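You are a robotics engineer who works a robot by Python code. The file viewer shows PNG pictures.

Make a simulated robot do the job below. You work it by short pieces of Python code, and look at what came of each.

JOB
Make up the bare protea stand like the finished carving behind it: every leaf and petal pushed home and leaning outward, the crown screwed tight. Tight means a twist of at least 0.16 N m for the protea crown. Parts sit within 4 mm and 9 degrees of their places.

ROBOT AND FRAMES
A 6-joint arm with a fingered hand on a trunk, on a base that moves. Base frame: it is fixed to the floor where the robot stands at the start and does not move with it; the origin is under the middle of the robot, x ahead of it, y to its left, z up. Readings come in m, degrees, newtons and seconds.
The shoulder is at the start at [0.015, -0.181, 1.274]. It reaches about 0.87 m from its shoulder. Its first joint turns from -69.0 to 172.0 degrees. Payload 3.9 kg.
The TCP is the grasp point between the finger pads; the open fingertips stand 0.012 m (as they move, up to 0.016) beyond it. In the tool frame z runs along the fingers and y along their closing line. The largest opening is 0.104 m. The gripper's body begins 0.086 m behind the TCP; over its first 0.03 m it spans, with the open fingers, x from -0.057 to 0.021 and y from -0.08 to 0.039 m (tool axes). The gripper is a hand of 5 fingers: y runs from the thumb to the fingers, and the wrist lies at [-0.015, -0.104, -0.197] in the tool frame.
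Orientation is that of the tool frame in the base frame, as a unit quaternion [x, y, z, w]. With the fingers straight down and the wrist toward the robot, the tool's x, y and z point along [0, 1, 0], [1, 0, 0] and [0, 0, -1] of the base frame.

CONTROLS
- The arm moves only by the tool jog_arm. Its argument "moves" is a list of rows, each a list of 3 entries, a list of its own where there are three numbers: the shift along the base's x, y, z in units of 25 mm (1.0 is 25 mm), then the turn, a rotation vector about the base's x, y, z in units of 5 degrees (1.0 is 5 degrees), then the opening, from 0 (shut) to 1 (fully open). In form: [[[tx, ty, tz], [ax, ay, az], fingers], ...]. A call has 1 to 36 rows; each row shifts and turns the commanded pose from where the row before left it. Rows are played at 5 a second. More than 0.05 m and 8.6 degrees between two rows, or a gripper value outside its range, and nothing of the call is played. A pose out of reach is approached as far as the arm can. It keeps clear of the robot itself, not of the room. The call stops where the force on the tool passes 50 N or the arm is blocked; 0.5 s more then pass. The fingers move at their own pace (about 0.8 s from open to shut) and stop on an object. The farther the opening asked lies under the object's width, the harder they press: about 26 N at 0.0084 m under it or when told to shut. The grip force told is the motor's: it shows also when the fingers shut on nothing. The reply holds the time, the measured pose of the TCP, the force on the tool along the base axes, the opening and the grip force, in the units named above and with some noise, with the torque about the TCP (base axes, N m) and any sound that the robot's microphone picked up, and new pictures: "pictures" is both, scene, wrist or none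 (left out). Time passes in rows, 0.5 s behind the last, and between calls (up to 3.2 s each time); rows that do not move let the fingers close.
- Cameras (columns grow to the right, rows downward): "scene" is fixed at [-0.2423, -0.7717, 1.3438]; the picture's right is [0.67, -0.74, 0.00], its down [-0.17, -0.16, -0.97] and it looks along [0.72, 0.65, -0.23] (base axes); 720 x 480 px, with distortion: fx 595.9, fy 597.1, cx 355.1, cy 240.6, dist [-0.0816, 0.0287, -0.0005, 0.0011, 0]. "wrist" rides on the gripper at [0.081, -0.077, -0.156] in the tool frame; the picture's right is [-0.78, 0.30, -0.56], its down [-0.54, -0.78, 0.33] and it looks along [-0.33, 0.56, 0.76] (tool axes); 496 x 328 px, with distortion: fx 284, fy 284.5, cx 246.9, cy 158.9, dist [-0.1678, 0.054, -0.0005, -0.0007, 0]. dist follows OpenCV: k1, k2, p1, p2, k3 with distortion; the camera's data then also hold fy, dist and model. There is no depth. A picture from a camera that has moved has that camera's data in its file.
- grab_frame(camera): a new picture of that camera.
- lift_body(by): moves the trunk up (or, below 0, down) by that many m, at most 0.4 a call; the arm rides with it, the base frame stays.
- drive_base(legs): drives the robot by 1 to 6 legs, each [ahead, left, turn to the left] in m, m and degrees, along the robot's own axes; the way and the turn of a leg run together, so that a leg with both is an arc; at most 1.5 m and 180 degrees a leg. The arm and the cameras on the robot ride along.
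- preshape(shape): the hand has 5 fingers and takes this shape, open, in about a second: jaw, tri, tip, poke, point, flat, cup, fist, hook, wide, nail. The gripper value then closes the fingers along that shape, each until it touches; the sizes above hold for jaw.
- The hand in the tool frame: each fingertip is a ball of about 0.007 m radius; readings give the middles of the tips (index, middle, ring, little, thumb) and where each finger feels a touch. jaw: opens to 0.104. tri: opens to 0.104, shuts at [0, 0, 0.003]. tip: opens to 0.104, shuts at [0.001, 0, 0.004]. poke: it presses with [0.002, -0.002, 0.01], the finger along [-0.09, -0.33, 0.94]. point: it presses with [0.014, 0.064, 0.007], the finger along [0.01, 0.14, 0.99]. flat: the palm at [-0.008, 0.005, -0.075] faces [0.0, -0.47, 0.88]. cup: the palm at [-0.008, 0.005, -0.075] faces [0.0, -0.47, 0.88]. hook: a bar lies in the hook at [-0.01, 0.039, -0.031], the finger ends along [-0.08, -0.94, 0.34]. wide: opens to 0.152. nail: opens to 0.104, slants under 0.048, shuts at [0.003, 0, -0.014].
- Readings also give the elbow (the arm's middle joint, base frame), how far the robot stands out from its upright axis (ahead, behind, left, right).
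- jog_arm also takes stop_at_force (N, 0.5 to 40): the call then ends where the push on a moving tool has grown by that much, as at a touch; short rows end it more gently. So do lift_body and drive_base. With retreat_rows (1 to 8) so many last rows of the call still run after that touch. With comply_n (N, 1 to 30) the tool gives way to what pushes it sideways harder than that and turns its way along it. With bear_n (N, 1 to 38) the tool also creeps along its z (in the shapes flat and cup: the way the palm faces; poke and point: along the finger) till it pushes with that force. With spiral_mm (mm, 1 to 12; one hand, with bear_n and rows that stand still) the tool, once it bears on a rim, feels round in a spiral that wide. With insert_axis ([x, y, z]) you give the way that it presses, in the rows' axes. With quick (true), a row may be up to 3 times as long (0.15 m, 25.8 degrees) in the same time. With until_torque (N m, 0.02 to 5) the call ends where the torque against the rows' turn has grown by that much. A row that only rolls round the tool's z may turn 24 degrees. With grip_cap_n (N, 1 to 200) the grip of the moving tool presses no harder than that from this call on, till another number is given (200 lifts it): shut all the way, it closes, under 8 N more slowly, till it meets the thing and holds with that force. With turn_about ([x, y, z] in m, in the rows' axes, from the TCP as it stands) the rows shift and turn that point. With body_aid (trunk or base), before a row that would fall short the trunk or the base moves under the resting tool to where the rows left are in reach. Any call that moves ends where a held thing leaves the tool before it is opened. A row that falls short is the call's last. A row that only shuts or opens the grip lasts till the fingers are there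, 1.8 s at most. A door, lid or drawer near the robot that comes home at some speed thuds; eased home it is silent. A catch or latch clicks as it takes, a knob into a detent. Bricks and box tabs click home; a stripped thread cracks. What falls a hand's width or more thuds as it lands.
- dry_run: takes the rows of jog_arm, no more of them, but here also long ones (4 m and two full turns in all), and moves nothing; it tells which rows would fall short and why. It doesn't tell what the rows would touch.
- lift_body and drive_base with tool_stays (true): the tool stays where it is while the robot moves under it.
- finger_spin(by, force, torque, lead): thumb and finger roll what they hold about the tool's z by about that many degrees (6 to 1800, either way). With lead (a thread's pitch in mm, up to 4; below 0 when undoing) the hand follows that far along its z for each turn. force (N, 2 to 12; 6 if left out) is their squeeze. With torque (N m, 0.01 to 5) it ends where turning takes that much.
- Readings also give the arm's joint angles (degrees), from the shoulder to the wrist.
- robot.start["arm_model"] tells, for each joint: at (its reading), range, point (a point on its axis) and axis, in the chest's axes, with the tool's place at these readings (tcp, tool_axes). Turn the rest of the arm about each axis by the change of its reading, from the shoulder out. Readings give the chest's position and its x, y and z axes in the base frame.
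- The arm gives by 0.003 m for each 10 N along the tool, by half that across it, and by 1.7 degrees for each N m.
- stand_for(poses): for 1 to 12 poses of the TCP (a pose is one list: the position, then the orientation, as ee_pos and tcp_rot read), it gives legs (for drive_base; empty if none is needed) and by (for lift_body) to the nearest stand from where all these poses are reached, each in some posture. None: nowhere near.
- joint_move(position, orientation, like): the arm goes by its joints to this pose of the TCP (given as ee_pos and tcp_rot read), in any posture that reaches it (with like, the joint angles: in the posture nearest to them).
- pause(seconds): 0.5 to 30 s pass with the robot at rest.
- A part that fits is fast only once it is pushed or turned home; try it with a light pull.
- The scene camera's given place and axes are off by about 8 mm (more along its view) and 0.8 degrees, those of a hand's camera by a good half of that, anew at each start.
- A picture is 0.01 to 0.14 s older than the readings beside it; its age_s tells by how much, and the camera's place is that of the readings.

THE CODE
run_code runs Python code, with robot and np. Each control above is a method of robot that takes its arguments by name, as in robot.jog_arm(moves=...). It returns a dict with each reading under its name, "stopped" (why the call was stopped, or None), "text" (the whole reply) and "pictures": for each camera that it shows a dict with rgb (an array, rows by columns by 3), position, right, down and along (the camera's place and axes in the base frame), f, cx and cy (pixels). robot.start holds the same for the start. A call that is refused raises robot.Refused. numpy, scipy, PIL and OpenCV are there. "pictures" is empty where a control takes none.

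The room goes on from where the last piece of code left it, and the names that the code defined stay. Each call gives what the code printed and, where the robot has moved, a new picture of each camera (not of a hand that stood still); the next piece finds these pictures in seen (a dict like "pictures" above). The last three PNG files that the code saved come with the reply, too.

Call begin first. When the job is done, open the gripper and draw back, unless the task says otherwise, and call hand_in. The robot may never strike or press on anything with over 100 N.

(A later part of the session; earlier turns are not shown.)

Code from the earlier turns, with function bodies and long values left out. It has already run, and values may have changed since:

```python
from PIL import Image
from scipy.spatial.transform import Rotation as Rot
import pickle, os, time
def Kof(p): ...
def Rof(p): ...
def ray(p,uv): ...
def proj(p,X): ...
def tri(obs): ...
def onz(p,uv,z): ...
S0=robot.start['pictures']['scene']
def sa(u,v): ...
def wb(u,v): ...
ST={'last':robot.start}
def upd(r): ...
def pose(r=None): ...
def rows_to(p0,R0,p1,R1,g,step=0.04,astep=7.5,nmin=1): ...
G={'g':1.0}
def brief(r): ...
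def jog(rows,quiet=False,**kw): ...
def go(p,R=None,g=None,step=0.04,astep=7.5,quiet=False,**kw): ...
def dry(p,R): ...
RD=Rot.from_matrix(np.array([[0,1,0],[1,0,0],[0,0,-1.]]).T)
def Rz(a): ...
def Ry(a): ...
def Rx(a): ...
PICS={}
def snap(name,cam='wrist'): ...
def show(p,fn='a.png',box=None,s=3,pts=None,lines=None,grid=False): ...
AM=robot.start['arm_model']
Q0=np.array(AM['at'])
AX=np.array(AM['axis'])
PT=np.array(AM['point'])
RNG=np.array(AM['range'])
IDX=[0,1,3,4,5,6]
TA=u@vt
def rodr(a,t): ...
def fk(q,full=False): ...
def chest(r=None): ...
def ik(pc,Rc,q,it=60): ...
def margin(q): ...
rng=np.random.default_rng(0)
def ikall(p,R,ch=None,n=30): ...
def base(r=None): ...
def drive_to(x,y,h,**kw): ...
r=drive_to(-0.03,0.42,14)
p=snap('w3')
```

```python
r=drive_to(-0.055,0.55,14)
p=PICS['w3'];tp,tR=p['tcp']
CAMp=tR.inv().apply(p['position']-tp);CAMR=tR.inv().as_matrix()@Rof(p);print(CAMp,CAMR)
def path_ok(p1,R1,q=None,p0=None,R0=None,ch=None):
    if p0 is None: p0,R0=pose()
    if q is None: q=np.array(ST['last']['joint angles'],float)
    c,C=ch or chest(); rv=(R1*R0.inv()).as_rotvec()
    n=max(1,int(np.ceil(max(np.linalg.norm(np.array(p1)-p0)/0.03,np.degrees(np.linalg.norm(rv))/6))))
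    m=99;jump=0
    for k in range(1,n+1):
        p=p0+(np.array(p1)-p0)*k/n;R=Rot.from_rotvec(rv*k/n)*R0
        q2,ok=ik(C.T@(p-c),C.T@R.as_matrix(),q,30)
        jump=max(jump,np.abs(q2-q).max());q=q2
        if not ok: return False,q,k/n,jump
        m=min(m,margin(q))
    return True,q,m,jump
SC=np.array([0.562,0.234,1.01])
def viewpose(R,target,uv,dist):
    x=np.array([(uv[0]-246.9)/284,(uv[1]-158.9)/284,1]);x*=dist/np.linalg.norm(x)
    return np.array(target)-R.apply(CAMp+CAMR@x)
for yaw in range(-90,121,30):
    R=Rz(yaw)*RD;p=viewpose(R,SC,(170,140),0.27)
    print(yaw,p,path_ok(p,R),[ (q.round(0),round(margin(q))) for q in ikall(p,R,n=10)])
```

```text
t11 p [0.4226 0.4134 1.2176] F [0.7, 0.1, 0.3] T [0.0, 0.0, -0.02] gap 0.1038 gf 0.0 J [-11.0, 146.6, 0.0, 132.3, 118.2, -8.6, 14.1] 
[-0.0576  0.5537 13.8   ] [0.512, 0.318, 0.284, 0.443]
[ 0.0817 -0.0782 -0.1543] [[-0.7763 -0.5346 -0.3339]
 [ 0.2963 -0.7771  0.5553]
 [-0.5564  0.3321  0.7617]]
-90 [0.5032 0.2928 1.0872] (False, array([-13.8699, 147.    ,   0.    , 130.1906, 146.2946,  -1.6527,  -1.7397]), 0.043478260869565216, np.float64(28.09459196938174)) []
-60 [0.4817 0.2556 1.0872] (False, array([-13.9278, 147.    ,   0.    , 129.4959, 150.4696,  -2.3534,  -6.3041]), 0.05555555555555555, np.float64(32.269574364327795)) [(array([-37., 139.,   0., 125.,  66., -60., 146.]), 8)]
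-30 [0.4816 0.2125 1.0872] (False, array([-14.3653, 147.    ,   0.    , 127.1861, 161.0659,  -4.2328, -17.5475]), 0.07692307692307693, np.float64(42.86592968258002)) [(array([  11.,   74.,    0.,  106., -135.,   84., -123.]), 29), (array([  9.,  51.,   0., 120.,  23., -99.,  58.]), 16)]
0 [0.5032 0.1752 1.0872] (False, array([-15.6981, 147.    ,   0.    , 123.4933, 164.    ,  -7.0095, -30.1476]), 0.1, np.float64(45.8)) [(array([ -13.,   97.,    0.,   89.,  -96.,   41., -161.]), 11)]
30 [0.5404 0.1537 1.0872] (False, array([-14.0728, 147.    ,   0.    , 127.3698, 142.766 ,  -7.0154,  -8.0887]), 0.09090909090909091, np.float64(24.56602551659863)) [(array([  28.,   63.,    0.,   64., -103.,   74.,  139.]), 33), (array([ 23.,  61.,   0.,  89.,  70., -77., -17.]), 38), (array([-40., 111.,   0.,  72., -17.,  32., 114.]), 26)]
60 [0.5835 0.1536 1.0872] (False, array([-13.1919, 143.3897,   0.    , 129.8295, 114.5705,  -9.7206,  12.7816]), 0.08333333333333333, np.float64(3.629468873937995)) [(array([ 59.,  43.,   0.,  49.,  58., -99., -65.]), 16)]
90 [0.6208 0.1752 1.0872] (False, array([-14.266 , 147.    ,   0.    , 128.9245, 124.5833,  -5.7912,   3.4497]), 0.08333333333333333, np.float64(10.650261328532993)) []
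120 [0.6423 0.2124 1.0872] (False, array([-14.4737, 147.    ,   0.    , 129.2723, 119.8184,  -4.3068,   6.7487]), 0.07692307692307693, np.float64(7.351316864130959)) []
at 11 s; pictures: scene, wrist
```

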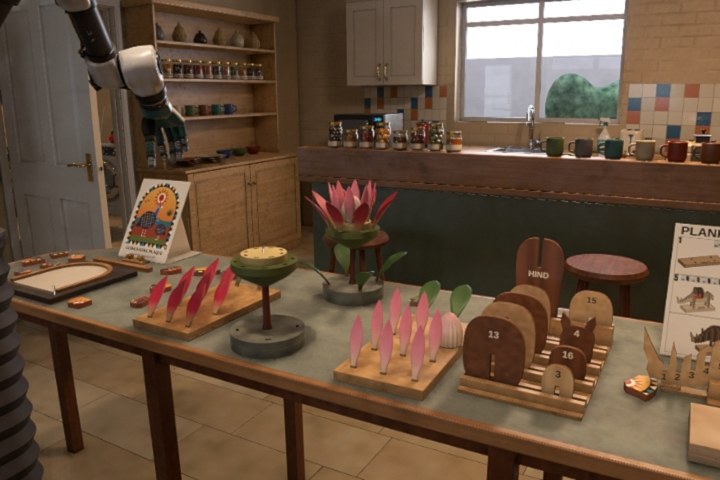

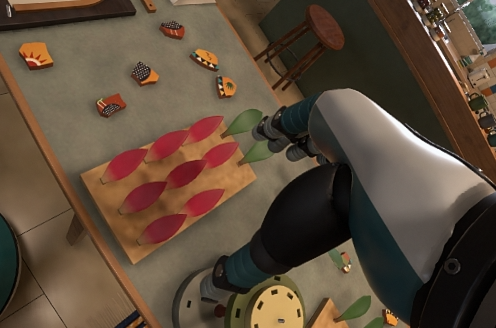

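```python
KK=[np.array([[0,-a[2],a[1]],[a[2],0,-a[0]],[-a[1],a[0],0]]) for a in AX]; KK2=[K@K for K in KK]
def fkb(Q):
    n=len(Q);R=np.tile(np.eye(3),(n,1,1));t=np.zeros((n,3));axs=[];pts=[]
    for i in IDX:
        axs.append(R@AX[i]);pts.append(R@PT[i]+t)
        th=np.radians(Q[:,i]-Q0[i])[:,None,None]
        Ri=np.eye(3)+np.sin(th)*KK[i]+(1-np.cos(th))*KK2[i]
        t=np.einsum('nij,nj->ni',R,PT[i]-Ri@PT[i])+t;R=R@Ri
    return R@np.array(AM['tcp'])+t,R@TA,np.stack(axs,1),np.stack(pts,1)
def ikb(P,RR,Q,it=30):
    Q=Q.copy()
    for k in range(it):
        p,R,axs,pts=fkb(Q)
        e=np.c_[P-p,0.3*Rot.from_matrix(RR@R.transpose(0,2,1)).as_rotvec()]
        J=np.concatenate([np.cross(axs,p[:,None]-pts),0.3*axs],2).transpose(0,2,1)
        dq=np.einsum('nji,nj->ni',J,np.linalg.solve(J@J.transpose(0,2,1)+1e-4*np.eye(6),e[...,None])[...,0])
        m=np.abs(dq).max(1,keepdims=True);dq*=np.minimum(1,0.6/np.maximum(m,1e-9))
        Q[:,IDX]+=np.degrees(dq)
    Q[:,[4,5,6]]=(Q[:,[4,5,6]]+180)%360-180
    Q[:,[0,1,3]]=(Q[:,[0,1,3]]+120)%360-120
    err=np.linalg.norm(e,axis=1)
    mg=np.minimum(Q-RNG[:,0],RNG[:,1]-Q)[:,IDX].min(1)
    sv=np.linalg.svd(J,compute_uv=False)[:,-1]
    return Q,err<5e-4,mg,sv
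SEEDS=np.array([[20,j2,0,85,j5,j6,0] for j2 in (25,130) for j5,j6 in ((0,-70),(90,-70),(-90,-70),(170,70),(-90,70),(90,70))],float)
def chest_at(x,y,h,z=1.335):
    C=Rz(h).as_matrix(); return np.array([x,y,0])+C@np.array([-0.03,-0.004,0])+[0,0,z],C
def iks(poses,ch):
    c,C=ch;n=len(SEEDS)
    P=np.repeat(np.array([C.T@(np.array(p)-c) for p,R in poses]),n,0);RR=np.repeat(np.array([C.T@R.as_matrix() for p,R in poses]),n,0)
    Q,ok,mg,sv=ikb(P,RR,np.tile(SEEDS,(len(poses),1)))
    out=[]
    for i in range(len(poses)):
        o=[]
        for k in range(i*n,i*n+n):
            if ok[k] and mg[k]>0 and not any(np.abs(Q[k]-a[0]).max()<3 for a in o): o.append((Q[k],mg[k],sv[k]))
        out.append(o)
    return out
def toolR(az,lean): return Rz(az)*Ry(lean)*RD
print(toolR(0,30).as_matrix())
def slotpose(C0,az,r,z,lean,L):
    R=toolR(az,lean); return np.array([C0[0]+r*np.cos(np.radians(az)),C0[1]+r*np.sin(np.radians(az)),z])-R.apply([0,0,L]),R
t=time.time()
ch=chest_at(0,0,0,1.35)
for X,Y in [(0.45,-0.2),(0.45,-0.35),(0.55,-0.2),(0.55,-0.35)]:
  for nm,r_,z_,lean in [('in',.039,1.01,15),('out',.06,.995,37),('leaf',.062,.835,55)]:
    o=iks([slotpose((X,Y),az,r_,z_,lean,0.08) for az in range(-180,180,45)],ch)
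    print(X,Y,nm,' | '.join(','.join('%s%s%d'%('U' if q[1]>90 else 'D','+' if q[5]>0 else '-',m) for q,m,s in a) for a in o))
print(time.time()-t)
```

```text
[[ 0.     0.866 -0.5  ]
 [ 1.     0.     0.   ]
 [ 0.    -0.5   -0.866]]
0.45 -0.2 in  |  |  |  | D-0 | D+1 |  | 
0.45 -0.2 out  | U-2 | U+6 |  | D-1 | D-0 |  | 
0.45 -0.2 leaf  | D-22,D+37 | D-15,D+24 |  |  |  | D+1 | 
0.45 -0.35 in U+2 | U+5 | U-3,U+6 | D+7,U-5,U+6 | D-4 | D+8,U+2 | U+0 | U+0
0.45 -0.35 out U-0,D+6,U+22 |  | D+7,U-14,U+19 | D-1,D+6 | D-6 |  |  | 
0.45 -0.35 leaf D-3,D+22 | D-25,D+43 | D-21,D+28 |  |  |  | D-6,D+5 | D-3
0.55 -0.2 in  |  |  | D-8 | D-14 | D-9,D+5 | D+0 | 
0.55 -0.2 out  |  |  | D-15 |  |  |  | 
0.55 -0.2 leaf  | D-23,D+29 | D-21,D+21 |  |  |  |  | D+2
0.55 -0.35 in  |  |  | D-13 | D-17,D+6 | D-9,D+16 | D+0 | 
0.55 -0.35 out U+4 | D+1,U-6,U+17 | D-1,D+7 |  |  |  |  | 
0.55 -0.35 leaf D+18 | D-35,D+43 |  |  |  |  | D-10,D+4 | D-8
0.3759651184082031
at 11 s; pictures: none, as the robot has not moved
```

```python
for nm,r_,z_,lean in [('in',.039,1.01,15),('out',.06,.995,37),('leaf',.062,.835,55)]:
  print(nm)
  for X in (0.15,0.25,0.35,0.45):
   for Y in (-0.45,-0.55,-0.65):
    o=iks([slotpose((X,Y),az,r_,z_,lean,0.08) for az in range(-180,180,30)],ch)
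    print('%.2f %.2f'%(X,Y),' '.join(('%s%s%-2d'%('U' if q[1]>90 else 'D','+' if q[5]>0 else '-',m)) for q,m,s in [max(a,key=lambda z:z[1]) if a else (np.zeros(7),0,0) for a in o]).replace('D-0 ','  . '))
```

```text
in
0.15 -0.45   .    .    .    .    .    .    .    .    .    .    .    . 
0.15 -0.55   .    .    .    .    .    .    .    .    .    .    .    . 
0.15 -0.65   .    .    .    .    .    .    .    .    .    .    .    . 
0.25 -0.45   .    .    .    .    .    .    .    .    .    .    .    . 
0.25 -0.55   .    .    .    .    .    .    .    .    .    .    .    . 
0.25 -0.65   .    .    .    .    .    .    .    .    .    .    .    . 
0.35 -0.45 U+17   .    .    .    .  U+31 D-29 U-29 U+33 U+33 U+35 U+36
0.35 -0.55   .    .    .    .    .  U+8  U-46 U+34 U+33 U+36 U-37   . 
0.35 -0.65   .    .    .  U+45 U-44 D-33 D+32 D+23 U+19 U+24 U-31 U+21
0.45 -0.45 U+15 U+17 U+19 U-19 U+18 U+14 U+15 D+17 U+12 U+11 U+12 U+13
0.45 -0.55 U+21 U+23 U-24 U-23 U-19 D-21 D+22 D+21 D+10 U+10 U+13 U+17
0.45 -0.65 U-9  U-14 U-12 D-23 D-29   .    .    .    .  D+5    .  U+5 
out
0.15 -0.45   .    .    .    .    .    .    .    .    .    .    .    . 
0.15 -0.55   .    .    .    .    .    .    .    .    .    .    .    . 
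0.15 -0.65   .    .    .    .    .  D+14   .    .    .    .    .    . 
0.25 -0.45   .    .    .    .    .  U-40 U-22 U+13 U+16 U+18   .    . 
0.25 -0.55   .    .    .    .    .  U-27 U-25 U+27 U+38   .    .    . 
0.25 -0.65   .    .    .  D-28   .    .  D+17 U-24 D+36   .    .    . 
0.35 -0.45   .    .    .    .  U-22 U-7  U+6  U+4  U+2  U+4  U+18   . 
0.35 -0.55   .    .    .  U-34 D-11 D-15 D+9  U+6  U+14 U+23   .    . 
0.35 -0.65   .    .  D+28   .    .    .    .  D-10 U+12 U-34   .    . 
0.45 -0.45   .    .  U+42 U-14 D-10   .    .  D-7    .    .  U+2  U+23
0.45 -0.55   .    .  U-27 D-15   .    .    .    .  D+5  U+6  U+19 U+42
0.45 -0.65   .  U+31   .    .    .    .    .    .  D-14 U+8  U+24   . 
leaf
0.15 -0.45   .    .    .    .  D-36 D-15 D+6  D+6  D-4  D-11 D-9    . 
0.15 -0.55   .    .  D+0  D-24   .  D-23 D+20 D+16 D+18 D-16   .    . 
0.15 -0.65   .    .    .    .    .    .    .  D+22 D+29 D+14   .    . 
0.25 -0.45   .    .    .  D-43 D-18 D-15 D-9  D-4  D-5  D-14 D-15 D-6 
0.25 -0.55   .    .  D+32   .    .    .    .  D-11 D-8  D-14 D-15   . 
0.25 -0.65   .  D+12   .    .    .    .    .  D-28 D-15 D-24   .    . 
0.35 -0.45   .    .  D+33 D-25   .    .    .  D-22 D-12 D-15 D-17 D-14
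0.35 -0.55   .    .  D-40   .    .    .    .    .  D-16 D-15 D-25 U+12
0.35 -0.65   .  D-37   .    .    .    .    .    .  D-25 D-21 D-33   . 
0.45 -0.45 D+31 D+32 D+40   .    .    .    .    .  D-16 D-18 D-19 D-26
0.45 -0.55 D+22 D+46   .    .    .    .    .    .    .  D-22 D-23 D-31
0.45 -0.65 D+35 D-33   .    .    .    .    .    .    .  D-28 D-30 D+43
at 11 s; pictures: none, as the robot has not moved
```

```python
def qnow(): return np.array(ST['last']['joint angles'],float)
def jdet(Q):
    p,R,axs,pts=fkb(np.atleast_2d(Q));J=np.concatenate([np.cross(axs,p[:,None]-pts),0.3*axs],2)
    return np.linalg.det(J),np.linalg.svd(J,compute_uv=False)[:,-1]
def jpath(q0,q1,ch=None,n=None):
    c,C=ch or chest()
    n=n or max(2,int(np.abs(q1-q0).max()/2)+1)
    Q=q0+(q1-q0)*np.linspace(0,1,n+1)[:,None];p,R,axs,pts=fkb(Q)
    d,sv=jdet(Q)
    return dict(Q=Q,p=p@C.T+c,R=C@R,pts=pts@C.T+c,same=(np.all(d>0) or np.all(d<0)),sv=sv.min())
r=drive_to(-0.088,0.291,45)
print(chest())
for yaw in range(-120,181,30):
    R=Rz(yaw)*RD;p=viewpose(R,SC,(170,140),0.27)
    print(yaw,p)
    for q,m,s in iks([(p,R)],chest())[0]:
        J=jpath(qnow(),q);print('    ',q.round(0),'m%.0f s%.3f'%(m,s),J['same'],'%.3f'%J['sv'],'zmin %.3f'%J['p'][:,2].min())
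```

```text
t15 p [0.3963 0.4139 1.2168] F [-1.1, 0.8, -0.4] T [-0.03, 0.02, 0.01] gap 0.1038 gf 0.1 J [-11.0, 146.9, 0.0, 132.4, 118.2, -8.4, 14.3] 
[-0.0835  0.2897 44.4   ] [0.511, 0.301, 0.286, 0.441]
(array([-0.104 ,  0.2672,  1.3337]), array([[ 0.7131, -0.7011,  0.0033],
       [ 0.7011,  0.7131, -0.001 ],
       [-0.0016,  0.003 ,  1.    ]]))
-120 [0.5405 0.3144 1.0872]
-90 [0.5032 0.2928 1.0872]
-60 [0.4817 0.2556 1.0872]
     [-34. 142.   0. 131.  86. -67. 167.] m5 s0.071 False 0.001 zmin 1.087
     [-37. 143.   0. 106. -83.  66. -37.] m4 s0.114 True 0.003 zmin 1.086
-30 [0.4816 0.2125 1.0872]
0 [0.5032 0.1752 1.0872]
30 [0.5404 0.1537 1.0872]
60 [0.5835 0.1536 1.0872]
90 [0.6208 0.1752 1.0872]
     [ 28.  66.   0.  73.  91. -90. -57.] m25 s0.046 False 0.000 zmin 1.087
     [ 35.  64.   0.  46. -95.  93.  99.] m22 s0.051 False 0.001 zmin 1.087
     [-47. 110.   0.  57.  -5.  61.  77.] m19 s0.051 True 0.005 zmin 1.087
120 [0.6423 0.2124 1.0872]
     [  73.   43.    0.   25.   48. -114. -103.] m1 s0.006 False 0.001 zmin 1.087
150 [0.6424 0.2555 1.0872]
180 [0.6208 0.2928 1.0872]
at 15 s; pictures: scene, wrist
```

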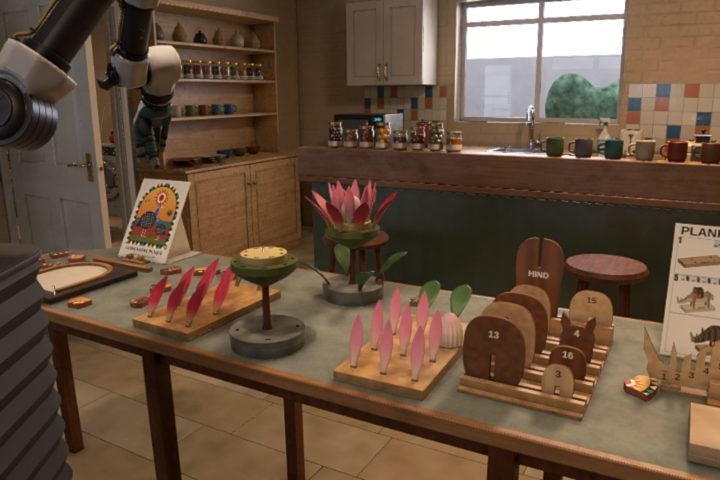

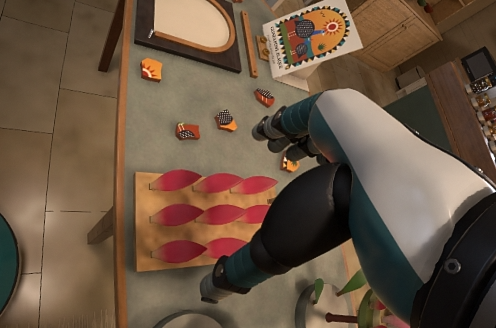

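```python
TU=Rz(14).apply([1,0,0]);TV=Rz(14).apply([0,1,0])
def uv_(P): 
    d=np.array(P)[...,:2]-SC[:2]; return d@TU[:2],d@TV[:2]
for nm,pp,a,z in [('edge','w2',(300,590),.8),('edge','w2',(60,130),.8),('edge','w2',(560,970),.8),('redA','w2',(160,172),.82),('redB','w2',(282,412),.82),('redC','w2',(668,270),.82),('pinkA','w1',(283,358),.82),('pinkB','w1',(483,556),.82),('pinkC','w1',(730,298),.82),('pinkD','w1',(597,150),.82)]:
    P=onz(PICS[pp],wb(*a),z);print(nm,P,np.round(uv_(P),3))
# obstacles: boxes in (u,v) with top z ; cylinders
OB={'table':('b',-0.14,0.62,-1.6,1.4,0.83),'red':('b',-0.10,0.33,0.10,0.34,0.935),'pink':('b',-0.10,0.33,-0.42,-0.21,0.935),
    'rhino':('b',-0.08,0.5,-0.9,-0.44,1.03),'sign':('b',0.25,0.6,0.6,1.1,1.12),'model':('c',0.39,-0.02,0.16,1.13),'stand':('c',0,0,0.085,1.03)}
def odist(P,skip=()):
    u,v=uv_(P);z=P[...,2];D=np.full(u.shape,9.)
    for k,o in OB.items():
        if k in skip: continue
        if o[0]=='b':
            h=np.hypot(np.maximum(0,np.maximum(o[1]-u,u-o[2])),np.maximum(0,np.maximum(o[3]-v,v-o[4])));top=o[5]
        else: h=np.maximum(0,np.hypot(u-o[1],v-o[2])-o[3]);top=o[4]
        D=np.minimum(D,np.where(h>0,np.hypot(h,np.maximum(0,z-top)),z-top))
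    return D
HS=np.array([[-.015,-.104,-.197,.06],[-.015,-.06,-.14,.05],[-.015,-.02,-.09,.05],[.081,-.077,-.156,.03]])
FS=np.array([[-.015,0.02,-.03,.045],[0,-.03,-.02,.025],[0,0,0.03,.025],[0,0,0.075,.015]])
def spheres(p,R,pts,fing=True):
    # arm + hand spheres; p (n,3) R (n,3,3) pts (n,6,3) world
    S=[];rad=[]
    for a,b,ts,rr in [(1,2,(.5,.75,1),.075),(2,3,(.5,1),.065),(3,4,(.33,.66,1),.06),(4,5,(.5,1),.065)]:
        for t in ts: S.append(pts[:,a]*(1-t)+pts[:,b]*t);rad.append(rr)
    for s in (np.r_[HS,FS] if fing else HS): S.append(p+R@s[:3]);rad.append(s[3])
    return np.stack(S,1),np.array(rad)
def clear(p,R,pts,fing=True,skip=()):
    S,rad=spheres(p,R,pts,fing);return (odist(S,skip)-rad).min(1)
A7=TA.T@AX[6]   # last axis in tool frame
def sample_cfg(p,R,N=60000,zr=(1.335,1.335),m=10):
    Rm=R.as_matrix();a7w=Rm@A7;cz=a7w[2]
    lo=RNG[:,0]+m;hi=RNG[:,1]-m;lo[2]=hi[2]=0
    Q=rng.uniform(lo,hi,(N,7));Q[:,5]=0;Q[:,6]=0
    P,RR,axs,pts=fkb(Q);a6=axs[:,4];a7=axs[:,5]
    par=(a6*a7).sum(1)[:,None]*a6;e1=a7-par;e2=np.cross(a6,a7)
    A,B,Cc=e1[:,2],e2[:,2],cz-par[:,2];H=np.hypot(A,B);ok=np.abs(Cc)<H
    th=np.degrees(np.arctan2(B,A)+rng.choice([-1,1],N)*np.arccos(np.clip(Cc/H,-1,1)));Q[:,5]=(th+180)%360-180
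    Q=Q[ok&(np.abs(Q[:,5])<115-m)]
    P,RR,axs,pts=fkb(Q)
    up_t=Rm.T@[0,0,1.]; cur=RR[:,2,:]  # up in tool frame now
    a=up_t-A7*(A7@up_t);b=cur-np.outer(cur@A7,A7)
    Q[:,6]=np.degrees(np.arctan2(np.cross(a,b)@A7,b@a))
    Q=Q[np.abs(Q[:,6])<172-m]
    P,RR,axs,pts=fkb(Q)
    zc=p[2]-P[:,2];k=(zc>zr[0]-0.02)&(zc<zr[1]+0.02)
    Q,P,RR,pts,zc=Q[k],P[k],RR[k],pts[k],zc[k]
    Cm=Rm@RR.transpose(0,2,1);h=np.degrees(np.arctan2(Cm[:,1,0],Cm[:,0,0]))
    c=np.array(p)-np.einsum('nij,nj->ni',Cm,P);b=c-Cm@np.array([-0.03,-0.004,0])
    u,v=uv_(b);k=(u<-0.50)&(v>-0.7)&(v<0.85)&(u>-0.95)&(h>-50)&(h<135)
    return Q[k],np.c_[b[k,:2],h[k],zc[k]]
def evalcfg(Q,B,poses,skip=()):
    # follow poses from the seeds Q with bases B; returns per-pose joints, min margin, min sv, min clearance
    Cm=Rot.from_euler('z',B[:,2:3],degrees=True).as_matrix();c=np.c_[B[:,:2],B[:,3]]+Cm@np.array([-0.03,-0.004,0])
    M=np.full(len(Q),99.);SV=M.copy();CL=M.copy();OKK=np.ones(len(Q),bool);Qs=[];d0=None
    for p,R in poses:
        Pc=np.einsum('nji,nj->ni',Cm,np.array(p)-c);Rc=Cm.transpose(0,2,1)@R.as_matrix()
        Q2,ok,mg,sv=ikb(Pc,Rc,Q,8);d=np.sign(jdet(Q2)[0])
        if d0 is None:d0=d
        OKK&=ok&(np.abs(Q2-Q).max(1)<45)&(d==d0);Q=Q2;M=np.minimum(M,mg);SV=np.minimum(SV,sv);Qs.append(Q)
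        P,RR,axs,pts=fkb(Q)
        CL=np.minimum(CL,clear(np.einsum('nij,nj->ni',Cm,P)+c,Cm@RR,np.einsum('nij,nkj->nki',Cm,pts)+c[:,None],False,skip))
    return np.stack(Qs,1),OKK,M,SV,CL,d0
def plan(poses,N=400000,zc=1.335,skip=(),top=5,verbose=True,wq=0.05,wb_=10,q0=None,b0=None):
    Q,B=sample_cfg(*poses[0],N=N,zr=(zc,zc));B[:,3]=zc
    if len(Q)==0: print('none');return []
    Qs,ok,M,SV,CL,d=evalcfg(Q,B,poses,skip)
    q0=qnow() if q0 is None else q0; b0=base() if b0 is None else b0
    sc=np.minimum(M,25)+300*np.minimum(SV,0.08)+200*np.minimum(CL,0.04)-wq*np.abs(Qs[:,-1]-q0).max(1)-wb_*np.linalg.norm(B[:,:2]-b0[:2],axis=1)-0.03*np.abs(B[:,2]-b0[2])
    sc[~ok|(CL<0.005)|(M<4)]=-999;o=np.argsort(-sc);res=[];seenb={}
    for i in o:
        if sc[i]<-900:break
        key=(Qs[i,0,1]>90,Qs[i,0,5]>0,d[i],Qs[i,0,4]>0)
        if key in seenb: continue
        seenb[key]=1;res.append(dict(Q=Qs[i],B=B[i],m=M[i],sv=SV[i],cl=CL[i],sc=sc[i],d=d[i]))
        if verbose and len(res)<=top: print('  sc%.0f'%sc[i],Qs[i,0].round(0),B[i].round(2),'m%.0f sv%.3f cl%.3f d%d'%(M[i],SV[i],CL[i],d[i]))
    return res
t=time.time()
for az in range(-180,180,45):
    print('in',az);plan([slotpose(SC,az,.039,1.01,15,L) for L in (0.075,0.12,0.17)],top=4)
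print(time.time()-t)
```

```text
edge [0.4183 0.2722 0.8   ] [-0.13   0.072]
edge [0.3446 0.6212 0.8   ] [-0.117  0.428]
edge [ 0.4923 -0.018   0.8   ] [-0.129 -0.228]
redA [0.3969 0.5717 0.82  ] [-0.079  0.368]
redB [0.4349 0.3848 0.82  ] [-0.087  0.177]
redC [0.7916 0.4667 0.82  ] [0.279 0.17 ]
pinkA [ 0.5268 -0.0019  0.82  ] [-0.091 -0.22 ]
pinkB [ 0.5761 -0.1842  0.82  ] [-0.087 -0.409]
pinkC [ 0.9323 -0.0892  0.82  ] [ 0.281 -0.403]
pinkD [0.8863 0.0926 0.82  ] [ 0.28  -0.216]
in -180
  sc45 [-41. 116.   0.  71. -39.  77.  34.] [-0.14  0.2  59.09  1.34] m25 sv0.074 cl0.095 d-1
  sc37 [ -26.  121.    0.  106.  133.  -67. -123.] [-0.08  0.29 49.82  1.34] m26 sv0.034 cl0.095 d1
  sc18 [  2.  82.   0. 126. 105. -92. -77.] [ 0.02  0.12 65.88  1.34] m12 sv0.018 cl0.095 d-1
  sc-5 [  37.   78.    0.   15. -108.   99.   65.] [  0.13  -0.46 134.94   1.34] m6 sv0.011 cl0.095 d1
in -135
  sc45 [-37. 122.   0.  88. -49.  74.  18.] [-0.04  0.02 68.77  1.34] m25 sv0.083 cl0.095 d-1
  sc31 [ -27.  123.    0.  108.  132.  -68. -133.] [-0.   -0.08 82.46  1.34] m24 sv0.035 cl0.095 d1
  sc10 [ 157.  108.    0.   68.   98.   93. -125.] [-0.12  0.65 81.05  1.34] m4 sv0.033 cl0.095 d-1
in -90
  sc44 [-38. 123.   0.  79. -73.  69. -56.] [-0.09  0.38 34.87  1.34] m24 sv0.080 cl0.095 d-1
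  sc41 [-36. 125.   0.  99.  97. -63. 135.] [-0.06  0.52 23.82  1.34] m22 sv0.062 cl0.095 d1
  sc29 [136. 115.   0.  35. -55. -83.  44.] [-0.14  0.6  85.83  1.34] m23 sv0.034 cl0.095 d1
  sc21 [ 69.  -8.   0.  32. -26. -98.  80.] [ -0.05   0.53 -13.28   1.34] m12 sv0.042 cl0.095 d-1
in -45
  sc46 [-30. 118.   0. 108.  81. -61. 118.] [-0.06  0.33 38.88  1.34] m28 sv0.059 cl0.095 d1
  sc41 [-32. 120.   0.  87. -81.  68. -60.] [-0.03  0.02 67.5   1.34] m27 sv0.071 cl0.095 d-1
  sc37 [141. 126.   0.  64. -45. -90.   9.] [ -0.12   0.27 121.79   1.34] m15 sv0.082 cl0.095 d1
  sc32 [ 61.  -8.   0.  49. -22. -95.  46.] [-0.06  0.4  -0.96  1.34] m15 sv0.062 cl0.095 d-1
in 0
  sc43 [-24. 109.   0. 112.  72. -60.  95.] [-0.03  0.14 57.06  1.34] m30 sv0.051 cl0.095 d1
  sc42 [ -27.  116.    0.   92.  -86.   47. -125.] [-0.01  0.31 40.78  1.34] m27 sv0.067 cl0.095 d-1
  sc37 [ 58.  20.   0.  56.   5. -93.  13.] [-0.12  0.34 26.75  1.34] m21 sv0.052 cl0.095 d-1
  sc36 [ 60.   1.   0.  52. -13. -94.  32.] [-0.07  0.07 35.63  1.34] m19 sv0.060 cl0.095 d-1
in 45
  sc41 [-23. 109.   0. 111.  82. -44.  41.] [-0.03  0.21 53.21  1.34] m23 sv0.045 cl0.095 d1
  sc39 [-41. 111.   0.  61. -35.  45. 136.] [-0.11  0.43 41.71  1.34] m25 sv0.051 cl0.095 d-1
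  sc35 [ 61.   2.   0.  55.   8. -95. -18.] [-0.08  0.2  26.87  1.34] m19 sv0.055 cl0.095 d-1
  sc34 [ 61.  -0.   0.  53.  -5. -92.  10.] [ 0.04 -0.14 56.12  1.34] m22 sv0.055 cl0.095 d-1
in 90
  sc39 [-26. 107.   0.  91. -53.  50. 120.] [-0.01  0.38 39.82  1.34] m32 sv0.052 cl0.095 d-1
  sc36 [-25. 112.   0.  89. 125. -46. -35.] [-0.11  0.19 63.35  1.34] m25 sv0.024 cl0.095 d1
  sc30 [ 57.   4.   0.  63.   9. -98. -17.] [ 0.13 -0.23 73.49  1.34] m14 sv0.073 cl0.095 d-1
  sc28 [ -7.  90.   0. 110.  82. -62.  12.] [ 0.02 -0.03 80.6   1.34] m29 sv0.003 cl0.095 d1
in 135
  sc47 [-37. 118.   0.  85. -36.  64.  61.] [-0.04  0.45 33.52  1.34] m28 sv0.079 cl0.095 d-1
  sc34 [ -27.  117.    0.   92.  138.  -68. -113.] [-0.04  0.57 29.53  1.34] m26 sv0.034 cl0.095 d1
  sc18 [  33.   60.    0.   63. -114.   92.  131.] [  0.15  -0.31 107.99   1.34] m9 sv0.072 cl0.095 d1
  sc17 [ 68.  -0.   0.  42.  19. -99. -59.] [ 0.12 -0.26 70.84  1.34] m13 sv0.035 cl0.095 d-1
18.81740975379944
at 15 s; pictures: none, as the robot has not moved
```

```python
for az in range(-180,180,60):
    print('out',az);plan([slotpose(SC,az,.06,.995,37,L) for L in (0.075,0.12,0.17)],top=3,N=200000)
for az in (-165,-75,15,105):
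    print('leaf',az);plan([slotpose(SC,az,.062,.835,50,L) for L in (0.06,0.12)],top=3,N=200000,skip=('stand',))
for nm,P,lean in [('pink near',(0.584,-0.095),15),('pink far',(0.753,0.015),15),('red near',(0.46,0.47),37),('red far',(0.63,0.55),37),('leafrack',(0.88,0.0),45)]:
    print(nm);plan([slotpose(P,14,0,.82,lean,L) for L in (0.075,0.12,0.17)],top=3,N=200000)
```

```text
out -180
none
out -120
none
out -60
none
out 0
none
out 60
none
out 120
none
leaf -165
  sc42 [  35.   20.    0.   53.    9.  -79. -146.] [-0.27 -0.01 60.27  1.34] m23 sv0.078 cl0.060 d-1
  sc42 [  11.   47.    0.   68. -133.   72.   -5.] [-0.19  0.48 25.89  1.34] m31 sv0.089 cl0.060 d1
  sc37 [  22.    8.    0.   79.   -0.  -89. -149.] [-0.18  0.07 48.19  1.34] m16 sv0.127 cl0.060 d-1
leaf -75
leaf 15
leaf 105
pink near
pink far
red near
none
red far
none
leafrack
none
at 15 s; pictures: none, as the robot has not moved
```

```python
_,R00,AX0,_=fk(np.zeros(7),True)
Ez=AX0[3]/np.linalg.norm(AX0[3]);Ey=AX0[4]-Ez*(Ez@AX0[4]);Ey/=np.linalg.norm(Ey);EB=np.array([np.cross(Ey,Ez),Ey,Ez]).T
def sample_cfg(p,R,N=60000,zr=(1.335,1.335),m=8):
    lo=RNG[:,0]+m;hi=RNG[:,1]-m;lo[2]=hi[2]=0
    Q=rng.uniform(lo,hi,(N,7));Q[:,4:]=0;h=rng.uniform(-45,125,N)
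    Cm=Rot.from_euler('z',h[:,None],degrees=True).as_matrix()
    P,RR,axs,pts=fkb(Q);R3=RR@R00.T
    W=EB.T@R3.transpose(0,2,1)@Cm.transpose(0,2,1)@R.as_matrix()@R00.T@EB
    sg=rng.choice([-1,1],N)
    Q[:,5]=np.degrees(sg*np.arccos(np.clip(W[:,2,2],-1,1)));Q[:,4]=np.degrees(np.arctan2(sg*W[:,1,2],sg*W[:,0,2]));Q[:,6]=np.degrees(np.arctan2(sg*W[:,2,1],-sg*W[:,2,0]))
    k=np.all((Q>=lo)&(Q<=hi),1);Q,Cm,h=Q[k],Cm[k],h[k]
    P,RR,axs,pts=fkb(Q);zc=p[2]-P[:,2]
    c=np.array(p)-np.einsum('nij,nj->ni',Cm,P);b=c-Cm@np.array([-0.03,-0.004,0])
    u,v=uv_(b);k=(zc>zr[0]-0.02)&(zc<zr[1]+0.02)&(u<-0.50)&(v>-0.7)&(v<0.85)&(u>-0.95)
    return Q[k],np.c_[b[k,:2],h[k],np.clip(zc[k],*zr)]
HS=np.array([[-.015,-.104,-.197,.06],[-.015,-.06,-.14,.05],[-.015,-.02,-.09,.05],[.081,-.077,-.156,.03]])
def spheres(p,R,pts,fing=True):
    S=[];rad=[]
    for a,b,ts,rr in [(1,2,(.5,.75,1),.075),(2,3,(.5,1),.065),(3,4,(.33,.66,1),.06),(4,5,(.5,1),.065)]:
        for t in ts: S.append(pts[:,a]*(1-t)+pts[:,b]*t);rad.append(rr)
    for s in (np.r_[HS,FS] if fing else HS[:1]): S.append(p+R@s[:3]);rad.append(s[3])
    return np.stack(S,1),np.array(rad)
def plan(poses,N=300000,zr=(1.335,1.335),skip=(),top=5,verbose=True,wq=0.05,wb_=10,q0=None,b0=None,filt=None):
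    Q,B=sample_cfg(*poses[0],N=N,zr=zr)
    if filt is not None: k=filt(Q,B);Q,B=Q[k],B[k]
    if len(Q)==0: print('none');return []
    Q,B=Q[:4000],B[:4000]
    Qs,ok,M,SV,CL,d=evalcfg(Q,B,poses,skip)
    q0=qnow() if q0 is None else q0; b0=base() if b0 is None else b0
    sc=np.minimum(M,25)+300*np.minimum(SV,0.08)+200*np.minimum(CL,0.04)-wq*np.abs(Qs[:,-1]-q0).max(1)-wb_*np.linalg.norm(B[:,:2]-b0[:2],axis=1)-0.03*np.abs(B[:,2]-b0[2])
    sc[~ok|(CL<0.005)|(M<4)]=-999;o=np.argsort(-sc);res=[];seenb={}
    for i in o:
        if sc[i]<-900:break
        key=(Qs[i,0,1]>90,Qs[i,0,5]>0,d[i],Qs[i,0,4]>0)
        if key in seenb: continue
        seenb[key]=1;res.append(dict(Q=Qs[i],B=B[i],m=M[i],sv=SV[i],cl=CL[i],sc=sc[i],d=d[i]))
        if verbose and len(res)<=top: print('  sc%.0f'%sc[i],Qs[i,0].round(0),B[i].round(2),'m%.0f sv%.3f cl%.3f d%d'%(M[i],SV[i],CL[i],d[i]))
    return res
t=time.time()
for az in range(-180,180,60):
    print('out',az);plan([slotpose(SC,az,.06,.995,37,L) for L in (0.075,0.12,0.17)],top=3)
for az in (-165,-75,15,105):
    print('leaf',az);plan([slotpose(SC,az,.062,.835,50,L) for L in (0.06,0.12)],top=4,skip=('stand',),zr=(1.15,1.335))
for nm,P,lean in [('pink near',(0.584,-0.095),15),('pink far',(0.753,0.015),15),('red near',(0.46,0.47),37),('red far',(0.63,0.55),37),('leafrack',(0.88,0.0),45)]:
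    print(nm);plan([slotpose(P,14,0,.82,lean,L) for L in (0.075,0.12,0.17)],top=4,zr=(1.15,1.335))
print(time.time()-t)
```

```text
out -180
  sc44 [-39. 122.   0.  89. -58.  51.  57.] [-0.18  0.17 57.42  1.34] m25 sv0.074 cl0.124 d-1
  sc37 [-32. 119.   0. 106. 107. -51. -81.] [-0.14 -0.03 79.69  1.34] m26 sv0.044 cl0.124 d1
  sc22 [-11.  90.   0. 109.  85. -80. -40.] [  0.15  -0.31 119.8    1.34] m26 sv0.002 cl0.124 d1
out -120
  sc37 [-50. 131.   0.  76. -40.  50. -31.] [-0.19  0.16 42.36  1.34] m16 sv0.077 cl0.124 d-1
  sc30 [-43. 125.   0.  84. 128. -50. 127.] [-0.06  0.61 12.24  1.34] m22 sv0.033 cl0.124 d1
  sc19 [ 121.  133.    0.   33.  -21. -100.   84.] [ -0.23   0.41 105.11   1.34] m8 sv0.043 cl0.124 d1
out -60
  sc43 [-39. 123.   0.  92. -59.  50. -85.] [ 0.04  0.25 32.98  1.34] m24 sv0.071 cl0.124 d-1
  sc41 [-41. 122.   0.  84. 125. -52.  90.] [-0.06  0.35 35.65  1.34] m25 sv0.041 cl0.124 d1
  sc23 [ -12.   90.    0.   60.  -85.   79. -110.] [-0.07  0.38 41.22  1.34] m34 sv0.001 cl0.124 d-1
out 0
  sc42 [ -40.  115.    0.   74.  -55.   57. -135.] [ 0.04  0.11 61.71  1.34] m25 sv0.066 cl0.063 d-1
  sc39 [-29. 114.   0. 107. 103. -55.  87.] [ 0.09  0.05 67.65  1.34] m26 sv0.040 cl0.063 d1
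  sc26 [-10.  89.   0. 103.  86. -80.  83.] [ 0.06  0.05 70.27  1.34] m34 sv0.000 cl0.063 d1
out 60
  sc39 [-41. 112.   0.  68. -55.  60. 143.] [-0.03  0.47 46.37  1.34] m23 sv0.059 cl0.086 d-1
  sc32 [-29. 106.   0.  81. 109. -63. -25.] [-0.05  0.58 43.66  1.34] m23 sv0.025 cl0.086 d1
  sc19 [ 132.  123.    0.   39.  -34. -101.  -75.] [ -0.1    0.31 123.54   1.34] m11 sv0.034 cl0.086 d1
out 120
  sc43 [-39. 118.   0.  82. -57.  54.  81.] [-0.08  0.61 29.56  1.34] m25 sv0.075 cl0.124 d-1
  sc38 [-34. 114.   0.  89. 114. -56. -69.] [-0.19  0.45 50.97  1.34] m27 sv0.037 cl0.124 d1
  sc20 [-11.  90.   0.  64. -86.  79. 125.] [-0.11  0.02 91.92  1.34] m36 sv0.001 cl0.124 d-1
leaf -165
  sc44 [  22.   34.    0.   64.   22.  -81. -133.] [-0.25 -0.06 75.37  1.34] m24 sv0.083 cl0.071 d-1
  sc43 [   4.   47.    0.   83. -138.   76.   18.] [-0.18  0.32 37.72  1.34] m26 sv0.088 cl0.071 d1
  sc40 [-43. 123.   0.  81. -67.  46.  66.] [-0.18 -0.11 80.11  1.15] m23 sv0.078 cl0.071 d-1
  sc39 [  42.   11.    0.   44.   -1.  -76. -139.] [-0.21 -0.11 62.29  1.34] m24 sv0.065 cl0.071 d-1
leaf -75
  sc45 [ 14.  38.   0.  81.  48. -91. 111.] [-0.06  0.16 41.28  1.33] m24 sv0.077 cl0.020 d-1
  sc40 [  11.   45.    0.   73. -124.   86.  -82.] [-0.    0.18 35.87  1.32] m29 sv0.090 cl0.020 d1
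  sc37 [-44. 126.   0.  93. -39.  41. -84.] [ 0.02  0.19 30.67  1.15] m21 sv0.074 cl0.020 d-1
  sc32 [-41. 126.   0.  90. 142. -47.  91.] [-0.03  0.35 27.72  1.15] m21 sv0.039 cl0.020 d1
leaf 15
leaf 105
  sc37 [-42. 117.   0.  75. -67.  62. 124.] [-0.12  0.37 58.03  1.16] m23 sv0.071 cl0.015 d-1
  sc36 [ -4.  58.   0.  70.  48. -80. -65.] [-0.16  0.56 54.87  1.34] m28 sv0.052 cl0.015 d-1
  sc35 [-42. 117.   0.  90. 102. -55. -53.] [-0.14  0.59 42.5   1.17] m24 sv0.047 cl0.015 d1
  sc34 [  -3.   63.    0.   62. -127.   76.  101.] [-0.11  0.59 47.97  1.34] m31 sv0.071 cl0.015 d1
pink near
  sc47 [ 19.  39.   0.  74.  38. -74.  -6.] [ 0.01  0.25 17.76  1.34] m29 sv0.084 cl0.024 d-1
  sc41 [-42. 115.   0. 114.  55. -35.  86.] [ 0.   -0.01 38.34  1.23] m24 sv0.061 cl0.024 d1
  sc40 [ 31.   8.   0.  70.  -3. -81.  24.] [-0.03 -0.22 41.03  1.34] m23 sv0.116 cl0.024 d-1
  sc36 [ -28.  123.    0.  106.  -91.   43. -113.] [ 0.04 -0.13 47.33  1.15] m23 sv0.075 cl0.024 d-1
pink far
  sc48 [ 31.  31.   0.  69.  23. -80.   9.] [ 0.07  0.13 34.35  1.3 ] m25 sv0.085 cl0.049 d-1
  sc45 [ 44.   8.   0.  53.  -5. -78.  28.] [ 0.11 -0.2  46.44  1.3 ] m28 sv0.084 cl0.049 d-1
  sc42 [-31. 112.   0. 103.  76. -46.  76.] [ 0.09 -0.07 57.42  1.17] m28 sv0.053 cl0.049 d1
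  sc39 [ -35.  120.    0.   84.  -79.   43. -124.] [ 0.12 -0.14 62.19  1.16] m25 sv0.069 cl0.049 d-1
red near
  sc43 [ -40.  119.    0.   78.  -54.   56. -136.] [-0.07  0.25 69.79  1.15] m23 sv0.073 cl0.034 d-1
  sc40 [-38. 118.   0. 111.  99. -45.  88.] [-0.01  0.23 74.6   1.2 ] m25 sv0.044 cl0.034 d1
  sc38 [ -2.  58.   0.  77.  59. -81.  59.] [-0.11  0.21 84.31  1.34] m25 sv0.043 cl0.034 d-1
  sc37 [  -2.   62.    0.   70. -117.   78. -135.] [-0.06  0.27 76.13  1.33] m28 sv0.063 cl0.029 d1
red far
  sc34 [  3.  59.   0.  65.  59. -80.  54.] [ 0.04  0.25 88.84  1.34] m26 sv0.032 cl0.034 d-1
  sc28 [-31. 110.   0.  82. 113. -62.  47.] [-0.01  0.43 69.65  1.15] m19 sv0.030 cl0.034 d1
  sc20 [-47.  91.   0.  60. 119. -50.  28.] [-0.05  0.48 82.    1.3 ] m19 sv0.007 cl0.034 d-1
  sc18 [ -39.  101.    0.   54.  -58.   64. -144.] [ 0.04  0.23 89.08  1.19] m12 sv0.033 cl0.034 d-1
leafrack
none
35.812477350234985
at 15 s; pictures: none, as the robot has not moved
```

```python
def posq(q,ch=None):
    c,C=ch or chest();p,R=fk(q);return C@p+c,Rot.from_matrix(C@R)
def jcheck(q0,q1,ch=None,skip=()):
    J=jpath(q0,q1,ch);J['cl']=clear(J['p'],J['R'],J['pts'],True,skip);return J
for q in ([-20,118,0,95,-70,60,-120],[-20,118,0,95,-70,60,0],[-15,118,0,95,-70,60,60]):
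    q=np.array(q,float);p,R=posq(q);J=jcheck(qnow(),q);print(p,R.as_matrix()[:,2],J['cl'].min(),J['p'][:,2].min(),J['same'],J['sv'])
q=np.array([-15,118,0,95,-70,60,60.]);p,R=posq(q)
def jmove(q):
    p,R=posq(q)
    r=upd(robot.joint_move(position=list(map(float,p)),orientation=list(map(float,R.as_quat())),like=list(map(float,q))));brief(r);return r
```

```text
[0.4888 0.2902 1.1392] [-0.4768  0.1218 -0.8705] 0.04574787570483897 1.1391704881439282 True 0.0031270993163522885
[0.5678 0.2697 1.1496] [ 0.4783  0.5093 -0.7154] 0.05091552077259655 1.149569323891889 True 0.003159109293930789
[0.5669 0.2333 1.1804] [ 0.7464 -0.0076 -0.6655] 0.08549006252285464 1.1803990192864355 True 0.003172277322440225
at 15 s; pictures: none, as the robot has not moved
```

```python
r=jmove(q);print(r['text'])
```

```text
t21 p [0.5668 0.233  1.1801] F [-0.4, 0.3, 0.7] T [0.0, -0.04, -0.01] gap 0.1038 gf 0.0 J [-13.8, 114.4, 0.0, 91.1, -70.5, 63.1, 55.4] 
time_s: 21.0
ee_pos: [0.5668, 0.233, 1.1801]
tcp_rot: [-0.581, 0.704, -0.262, 0.312]
ft_force: [-0.4, 0.3, 0.7]
torque: [0.0, -0.04, -0.01]
finger_gap: 0.1038
grasp_force: 0.0
shape: jaw
fingertips: [[0.0054, 0.0578, 0.0029], [-0.011, 0.0595, 0.0044], [-0.0277, 0.0584, 0.0002], [-0.0434, 0.0572, -0.0197], [0.0002, -0.0587, 0.0026]]
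joint angles: [-13.8, 114.4, 0.0, 91.1, -70.5, 63.1, 55.4]
elbow: [0.3024, -0.0044, 1.4574]
trunk travel left (down, up): [-0.437, 0.02]
robot x, y, heading: [-0.0835, 0.2897, 44.4]
stands out: [0.458, 0.301, 0.286, 0.575]
chest position: [-0.103, 0.2675, 1.3353]
chest axes: [[0.7134, 0.7008, -0.0018], [-0.7008, 0.7134, 0.0041], [0.0041, -0.0017, 1.0]]
at 21 s; pictures: scene, wrist
```

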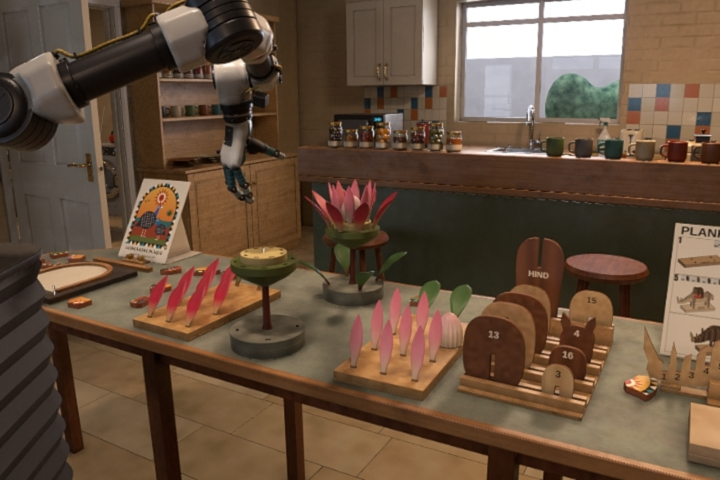

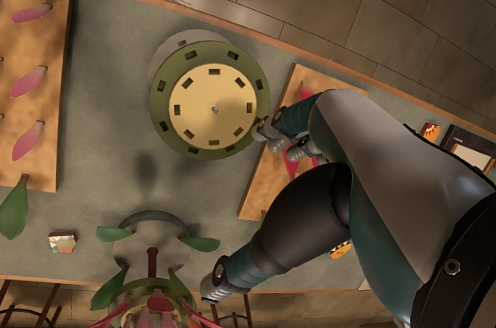

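```python
KD=[]
def upd(r):
    ST['last']=r
    if 'joint angles' in r and not r['stopped']: KD.append((np.array(r['joint angles'],float),chest(r),pose(r)))
    return r
upd(ST['last']);snap('v0')
def rows_path(P,Rs,g,step=0.04,astep=7.5):
    rows=[];i0=0
    for i in range(1,len(P)):
        last=i==len(P)-1
        if not last and np.linalg.norm(P[i+1]-P[i0])<step and np.degrees((Rs[i+1]*Rs[i0].inv()).magnitude())<astep: continue
        rows+=rows_to(P[i0],Rs[i0],P[i],Rs[i],g,0.048,8.3);i0=i
    return rows
def jjog(q1,target=None,skip=(),mincl=0.01,quiet=False,**kw):
    J=jcheck(qnow(),q1,skip=skip)
    assert J['same'],'branch change'
    assert J['cl'].min()>min(mincl,J['cl'][0]-0.002,J['cl'][-1]-0.002),('clearance',J['cl'])
    p0,R0=pose();n=len(J['p']);Rs=Rot.from_matrix(J['R']);s=np.linspace(0,1,n)
    p1,R1=target if target is not None else (J['p'][-1],Rs[-1])
    P=J['p']+np.outer(1-s,p0-J['p'][0])+np.outer(s,p1-J['p'][-1])
    Rs=Rot.from_rotvec(np.outer(1-s,(R0*Rs[0].inv()).as_rotvec())+np.outer(s,(R1*Rs[-1].inv()).as_rotvec()))*Rs
    return jog(rows_path(P,Rs,G['g']),quiet=quiet,**kw)
def fam(o): return [a for a in o if a[0][1]>92 and a[0][5]>0 and jdet(a[0])[0][0]<0]
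cands=[]
for az in range(-180,180,30):
  for lean in (-15,0,20,40):
    R=toolR(az,lean);p=viewpose(R,SC,(175,135),0.27)
    o=fam(iks([(p,R)],chest())[0])
    for q,m,s in o:
        if m>8 and s>0.03: print(az,lean,p,q.round(0),'m%.0f s%.3f'%(m,s));cands.append((az,lean,p,R,q))
```

```text
-180 40 [0.5637 0.2916 1.1078] [-40. 136.   0.  88. -47.  49.  45.] m11 s0.097
-150 40 [0.5347 0.2847 1.1078] [-31. 126.   0.  97. -60.  52.  23.] m21 s0.090
-120 20 [0.5297 0.2932 1.1013] [-41. 138.   0.  86. -47.  67. -15.] m9 s0.107
-120 40 [0.513  0.2643 1.1078] [-17. 108.   0. 102. -77.  67.  -3.] m39 s0.047
-90 20 [0.5044 0.2691 1.1013] [-32. 130.   0.  97. -66.  67. -33.] m17 s0.100
-60 20 [0.4946 0.2356 1.1013] [-18. 113.   0. 103. -88.  75. -57.] m34 s0.054
0 40 [0.5603 0.1764 1.1078] [ -33.  113.    0.   66.  -56.   70. -159.] m13 s0.062
30 40 [0.5893 0.1833 1.1078] [-49. 124.   0.  55. -38.  68. 164.] m8 s0.068
60 20 [0.5943 0.1748 1.1013] [-31. 109.   0.  68. -49.  54. 136.] m35 s0.054
60 40 [0.611  0.2037 1.1078] [-57. 131.   0.  49. -29.  68. 133.] m9 s0.067
90 -15 [0.6196 0.1529 1.0647] [-57. 106.   0.  54.  17.  68.  59.] m9 s0.041
90 0 [0.6196 0.1698 1.0838] [-47. 109.   0.  58.  -6.  61.  77.] m19 s0.050
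90 20 [0.6196 0.1989 1.1013] [-49. 121.   0.  58. -21.  59.  95.] m17 s0.067
at 21 s; pictures: none, as the robot has not moved
```

```python
FS_E=np.array([[-.015,0.04,-.025,.04],[0,-.05,-.015,.025]]);FS_H=np.array([[-.015,0.02,-.03,.045],[0,-.03,-.02,.025],[0,0,0.03,.025],[0,0,0.075,.015]])
FS=FS_E
sel=[(90,20),(60,20),(-180,40),(-120,20),(-90,20),(-60,20),(0,40)]
for k,(a,l) in enumerate(sel):
    az,lean,p,R,q=[c for c in cands if c[0]==a and c[1]==l][0]
    o=fam(iks([(p,R)],chest())[0])
    if not o: print('skip',a,l);continue
    J=jcheck(qnow(),o[0][0]);print(a,l,J['cl'].min(),J['same'])
    if J['cl'].min()<0.01: continue
    r=jjog(o[0][0],(p,R));print(pose()[0]-p,np.degrees((pose()[1]*R.inv()).magnitude()))
    upd(robot.pause(seconds=0.5));snap('v%d'%(k+1))
def mosaic(ims,n,fn):
    w=max(i.width for i in ims);h=max(i.height for i in ims);M=Image.new('RGB',(w*n,h*((len(ims)+n-1)//n)))
    for k,i in enumerate(ims): M.paste(i,(k%n*w,k//n*h))
    M.save(fn)
mosaic([show(PICS[k],None,(70,40,280,240),2) for k in PICS if k[0]=='v'],4,'a.png')
```

```text
90 20 0.04113759626033223 True
t24 p [0.62   0.1993 1.1004] F [0.0, -0.6, 0.2] T [-0.02, -0.02, 0.0] gap 0.1038 gf 0.1 J [-50.6, 121.5, 0.0, 55.3, -18.6, 61.2, 92.9] 
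[ 0.0004  0.0004 -0.0009] 0.3040265164149034
60 20 0.03764985745136754 True
t27 p [0.5936 0.1725 1.102 ] F [-1.2, 0.5, -0.2] T [0.0, 0.03, 0.01] gap 0.1038 gf 0.0 J [-31.7, 109.3, 0.0, 67.0, -47.0, 54.8, 134.7] 
[-0.0007 -0.0023  0.0007] 0.3930883110454967
-180 40 0.03125461700654359 True
t32 p [0.5629 0.2932 1.1087] F [-0.8, -0.9, 0.1] T [0.01, 0.0, 0.01] gap 0.1038 gf 0.0 J [-40.0, 133.3, 0.0, 83.8, -46.0, 51.7, 40.8] 
[-0.0008  0.0016  0.0009] 0.3052419081814733
-120 20 0.03319037273858986 True
t36 p [0.5302 0.2921 1.1006] F [0.4, 0.0, 0.3] T [0.0, 0.02, 0.0] gap 0.1038 gf 0.1 J [-44.9, 137.9, 0.0, 78.1, -43.8, 69.6, -21.3] 
[ 0.0005 -0.0011 -0.0007] 0.3984176060812506
-90 20 0.04040439819190026 True
t38 p [0.5053 0.2701 1.1027] F [-0.6, 0.1, -0.4] T [0.01, -0.01, 0.0] gap 0.1038 gf 0.1 J [-36.1, 132.2, 0.0, 89.1, -60.9, 67.0, -40.1] 
[0.0009 0.001  0.0014] 0.5181741201908235
-60 20 0.04113759626033268 True
t40 p [0.4943 0.2372 1.1005] F [-0.6, 0.2, -0.2] T [0.01, 0.0, 0.01] gap 0.1038 gf 0.0 J [-25.5, 120.2, 0.0, 96.0, -79.9, 68.8, -62.1] 
[-0.0003  0.0016 -0.0008] 0.27830036818731946
0 40 0.029662354427026506 True
t44 p [0.5591 0.1756 1.1081] F [-0.1, -0.1, 0.3] T [-0.01, -0.01, 0.01] gap 0.1038 gf 0.0 J [-39.4, 116.7, 0.0, 61.9, -47.9, 69.2, -162.8] 
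[-0.0012 -0.0008  0.0003] 0.4756650979999743
at 45 s; pictures: scene, wrist, a.png
```

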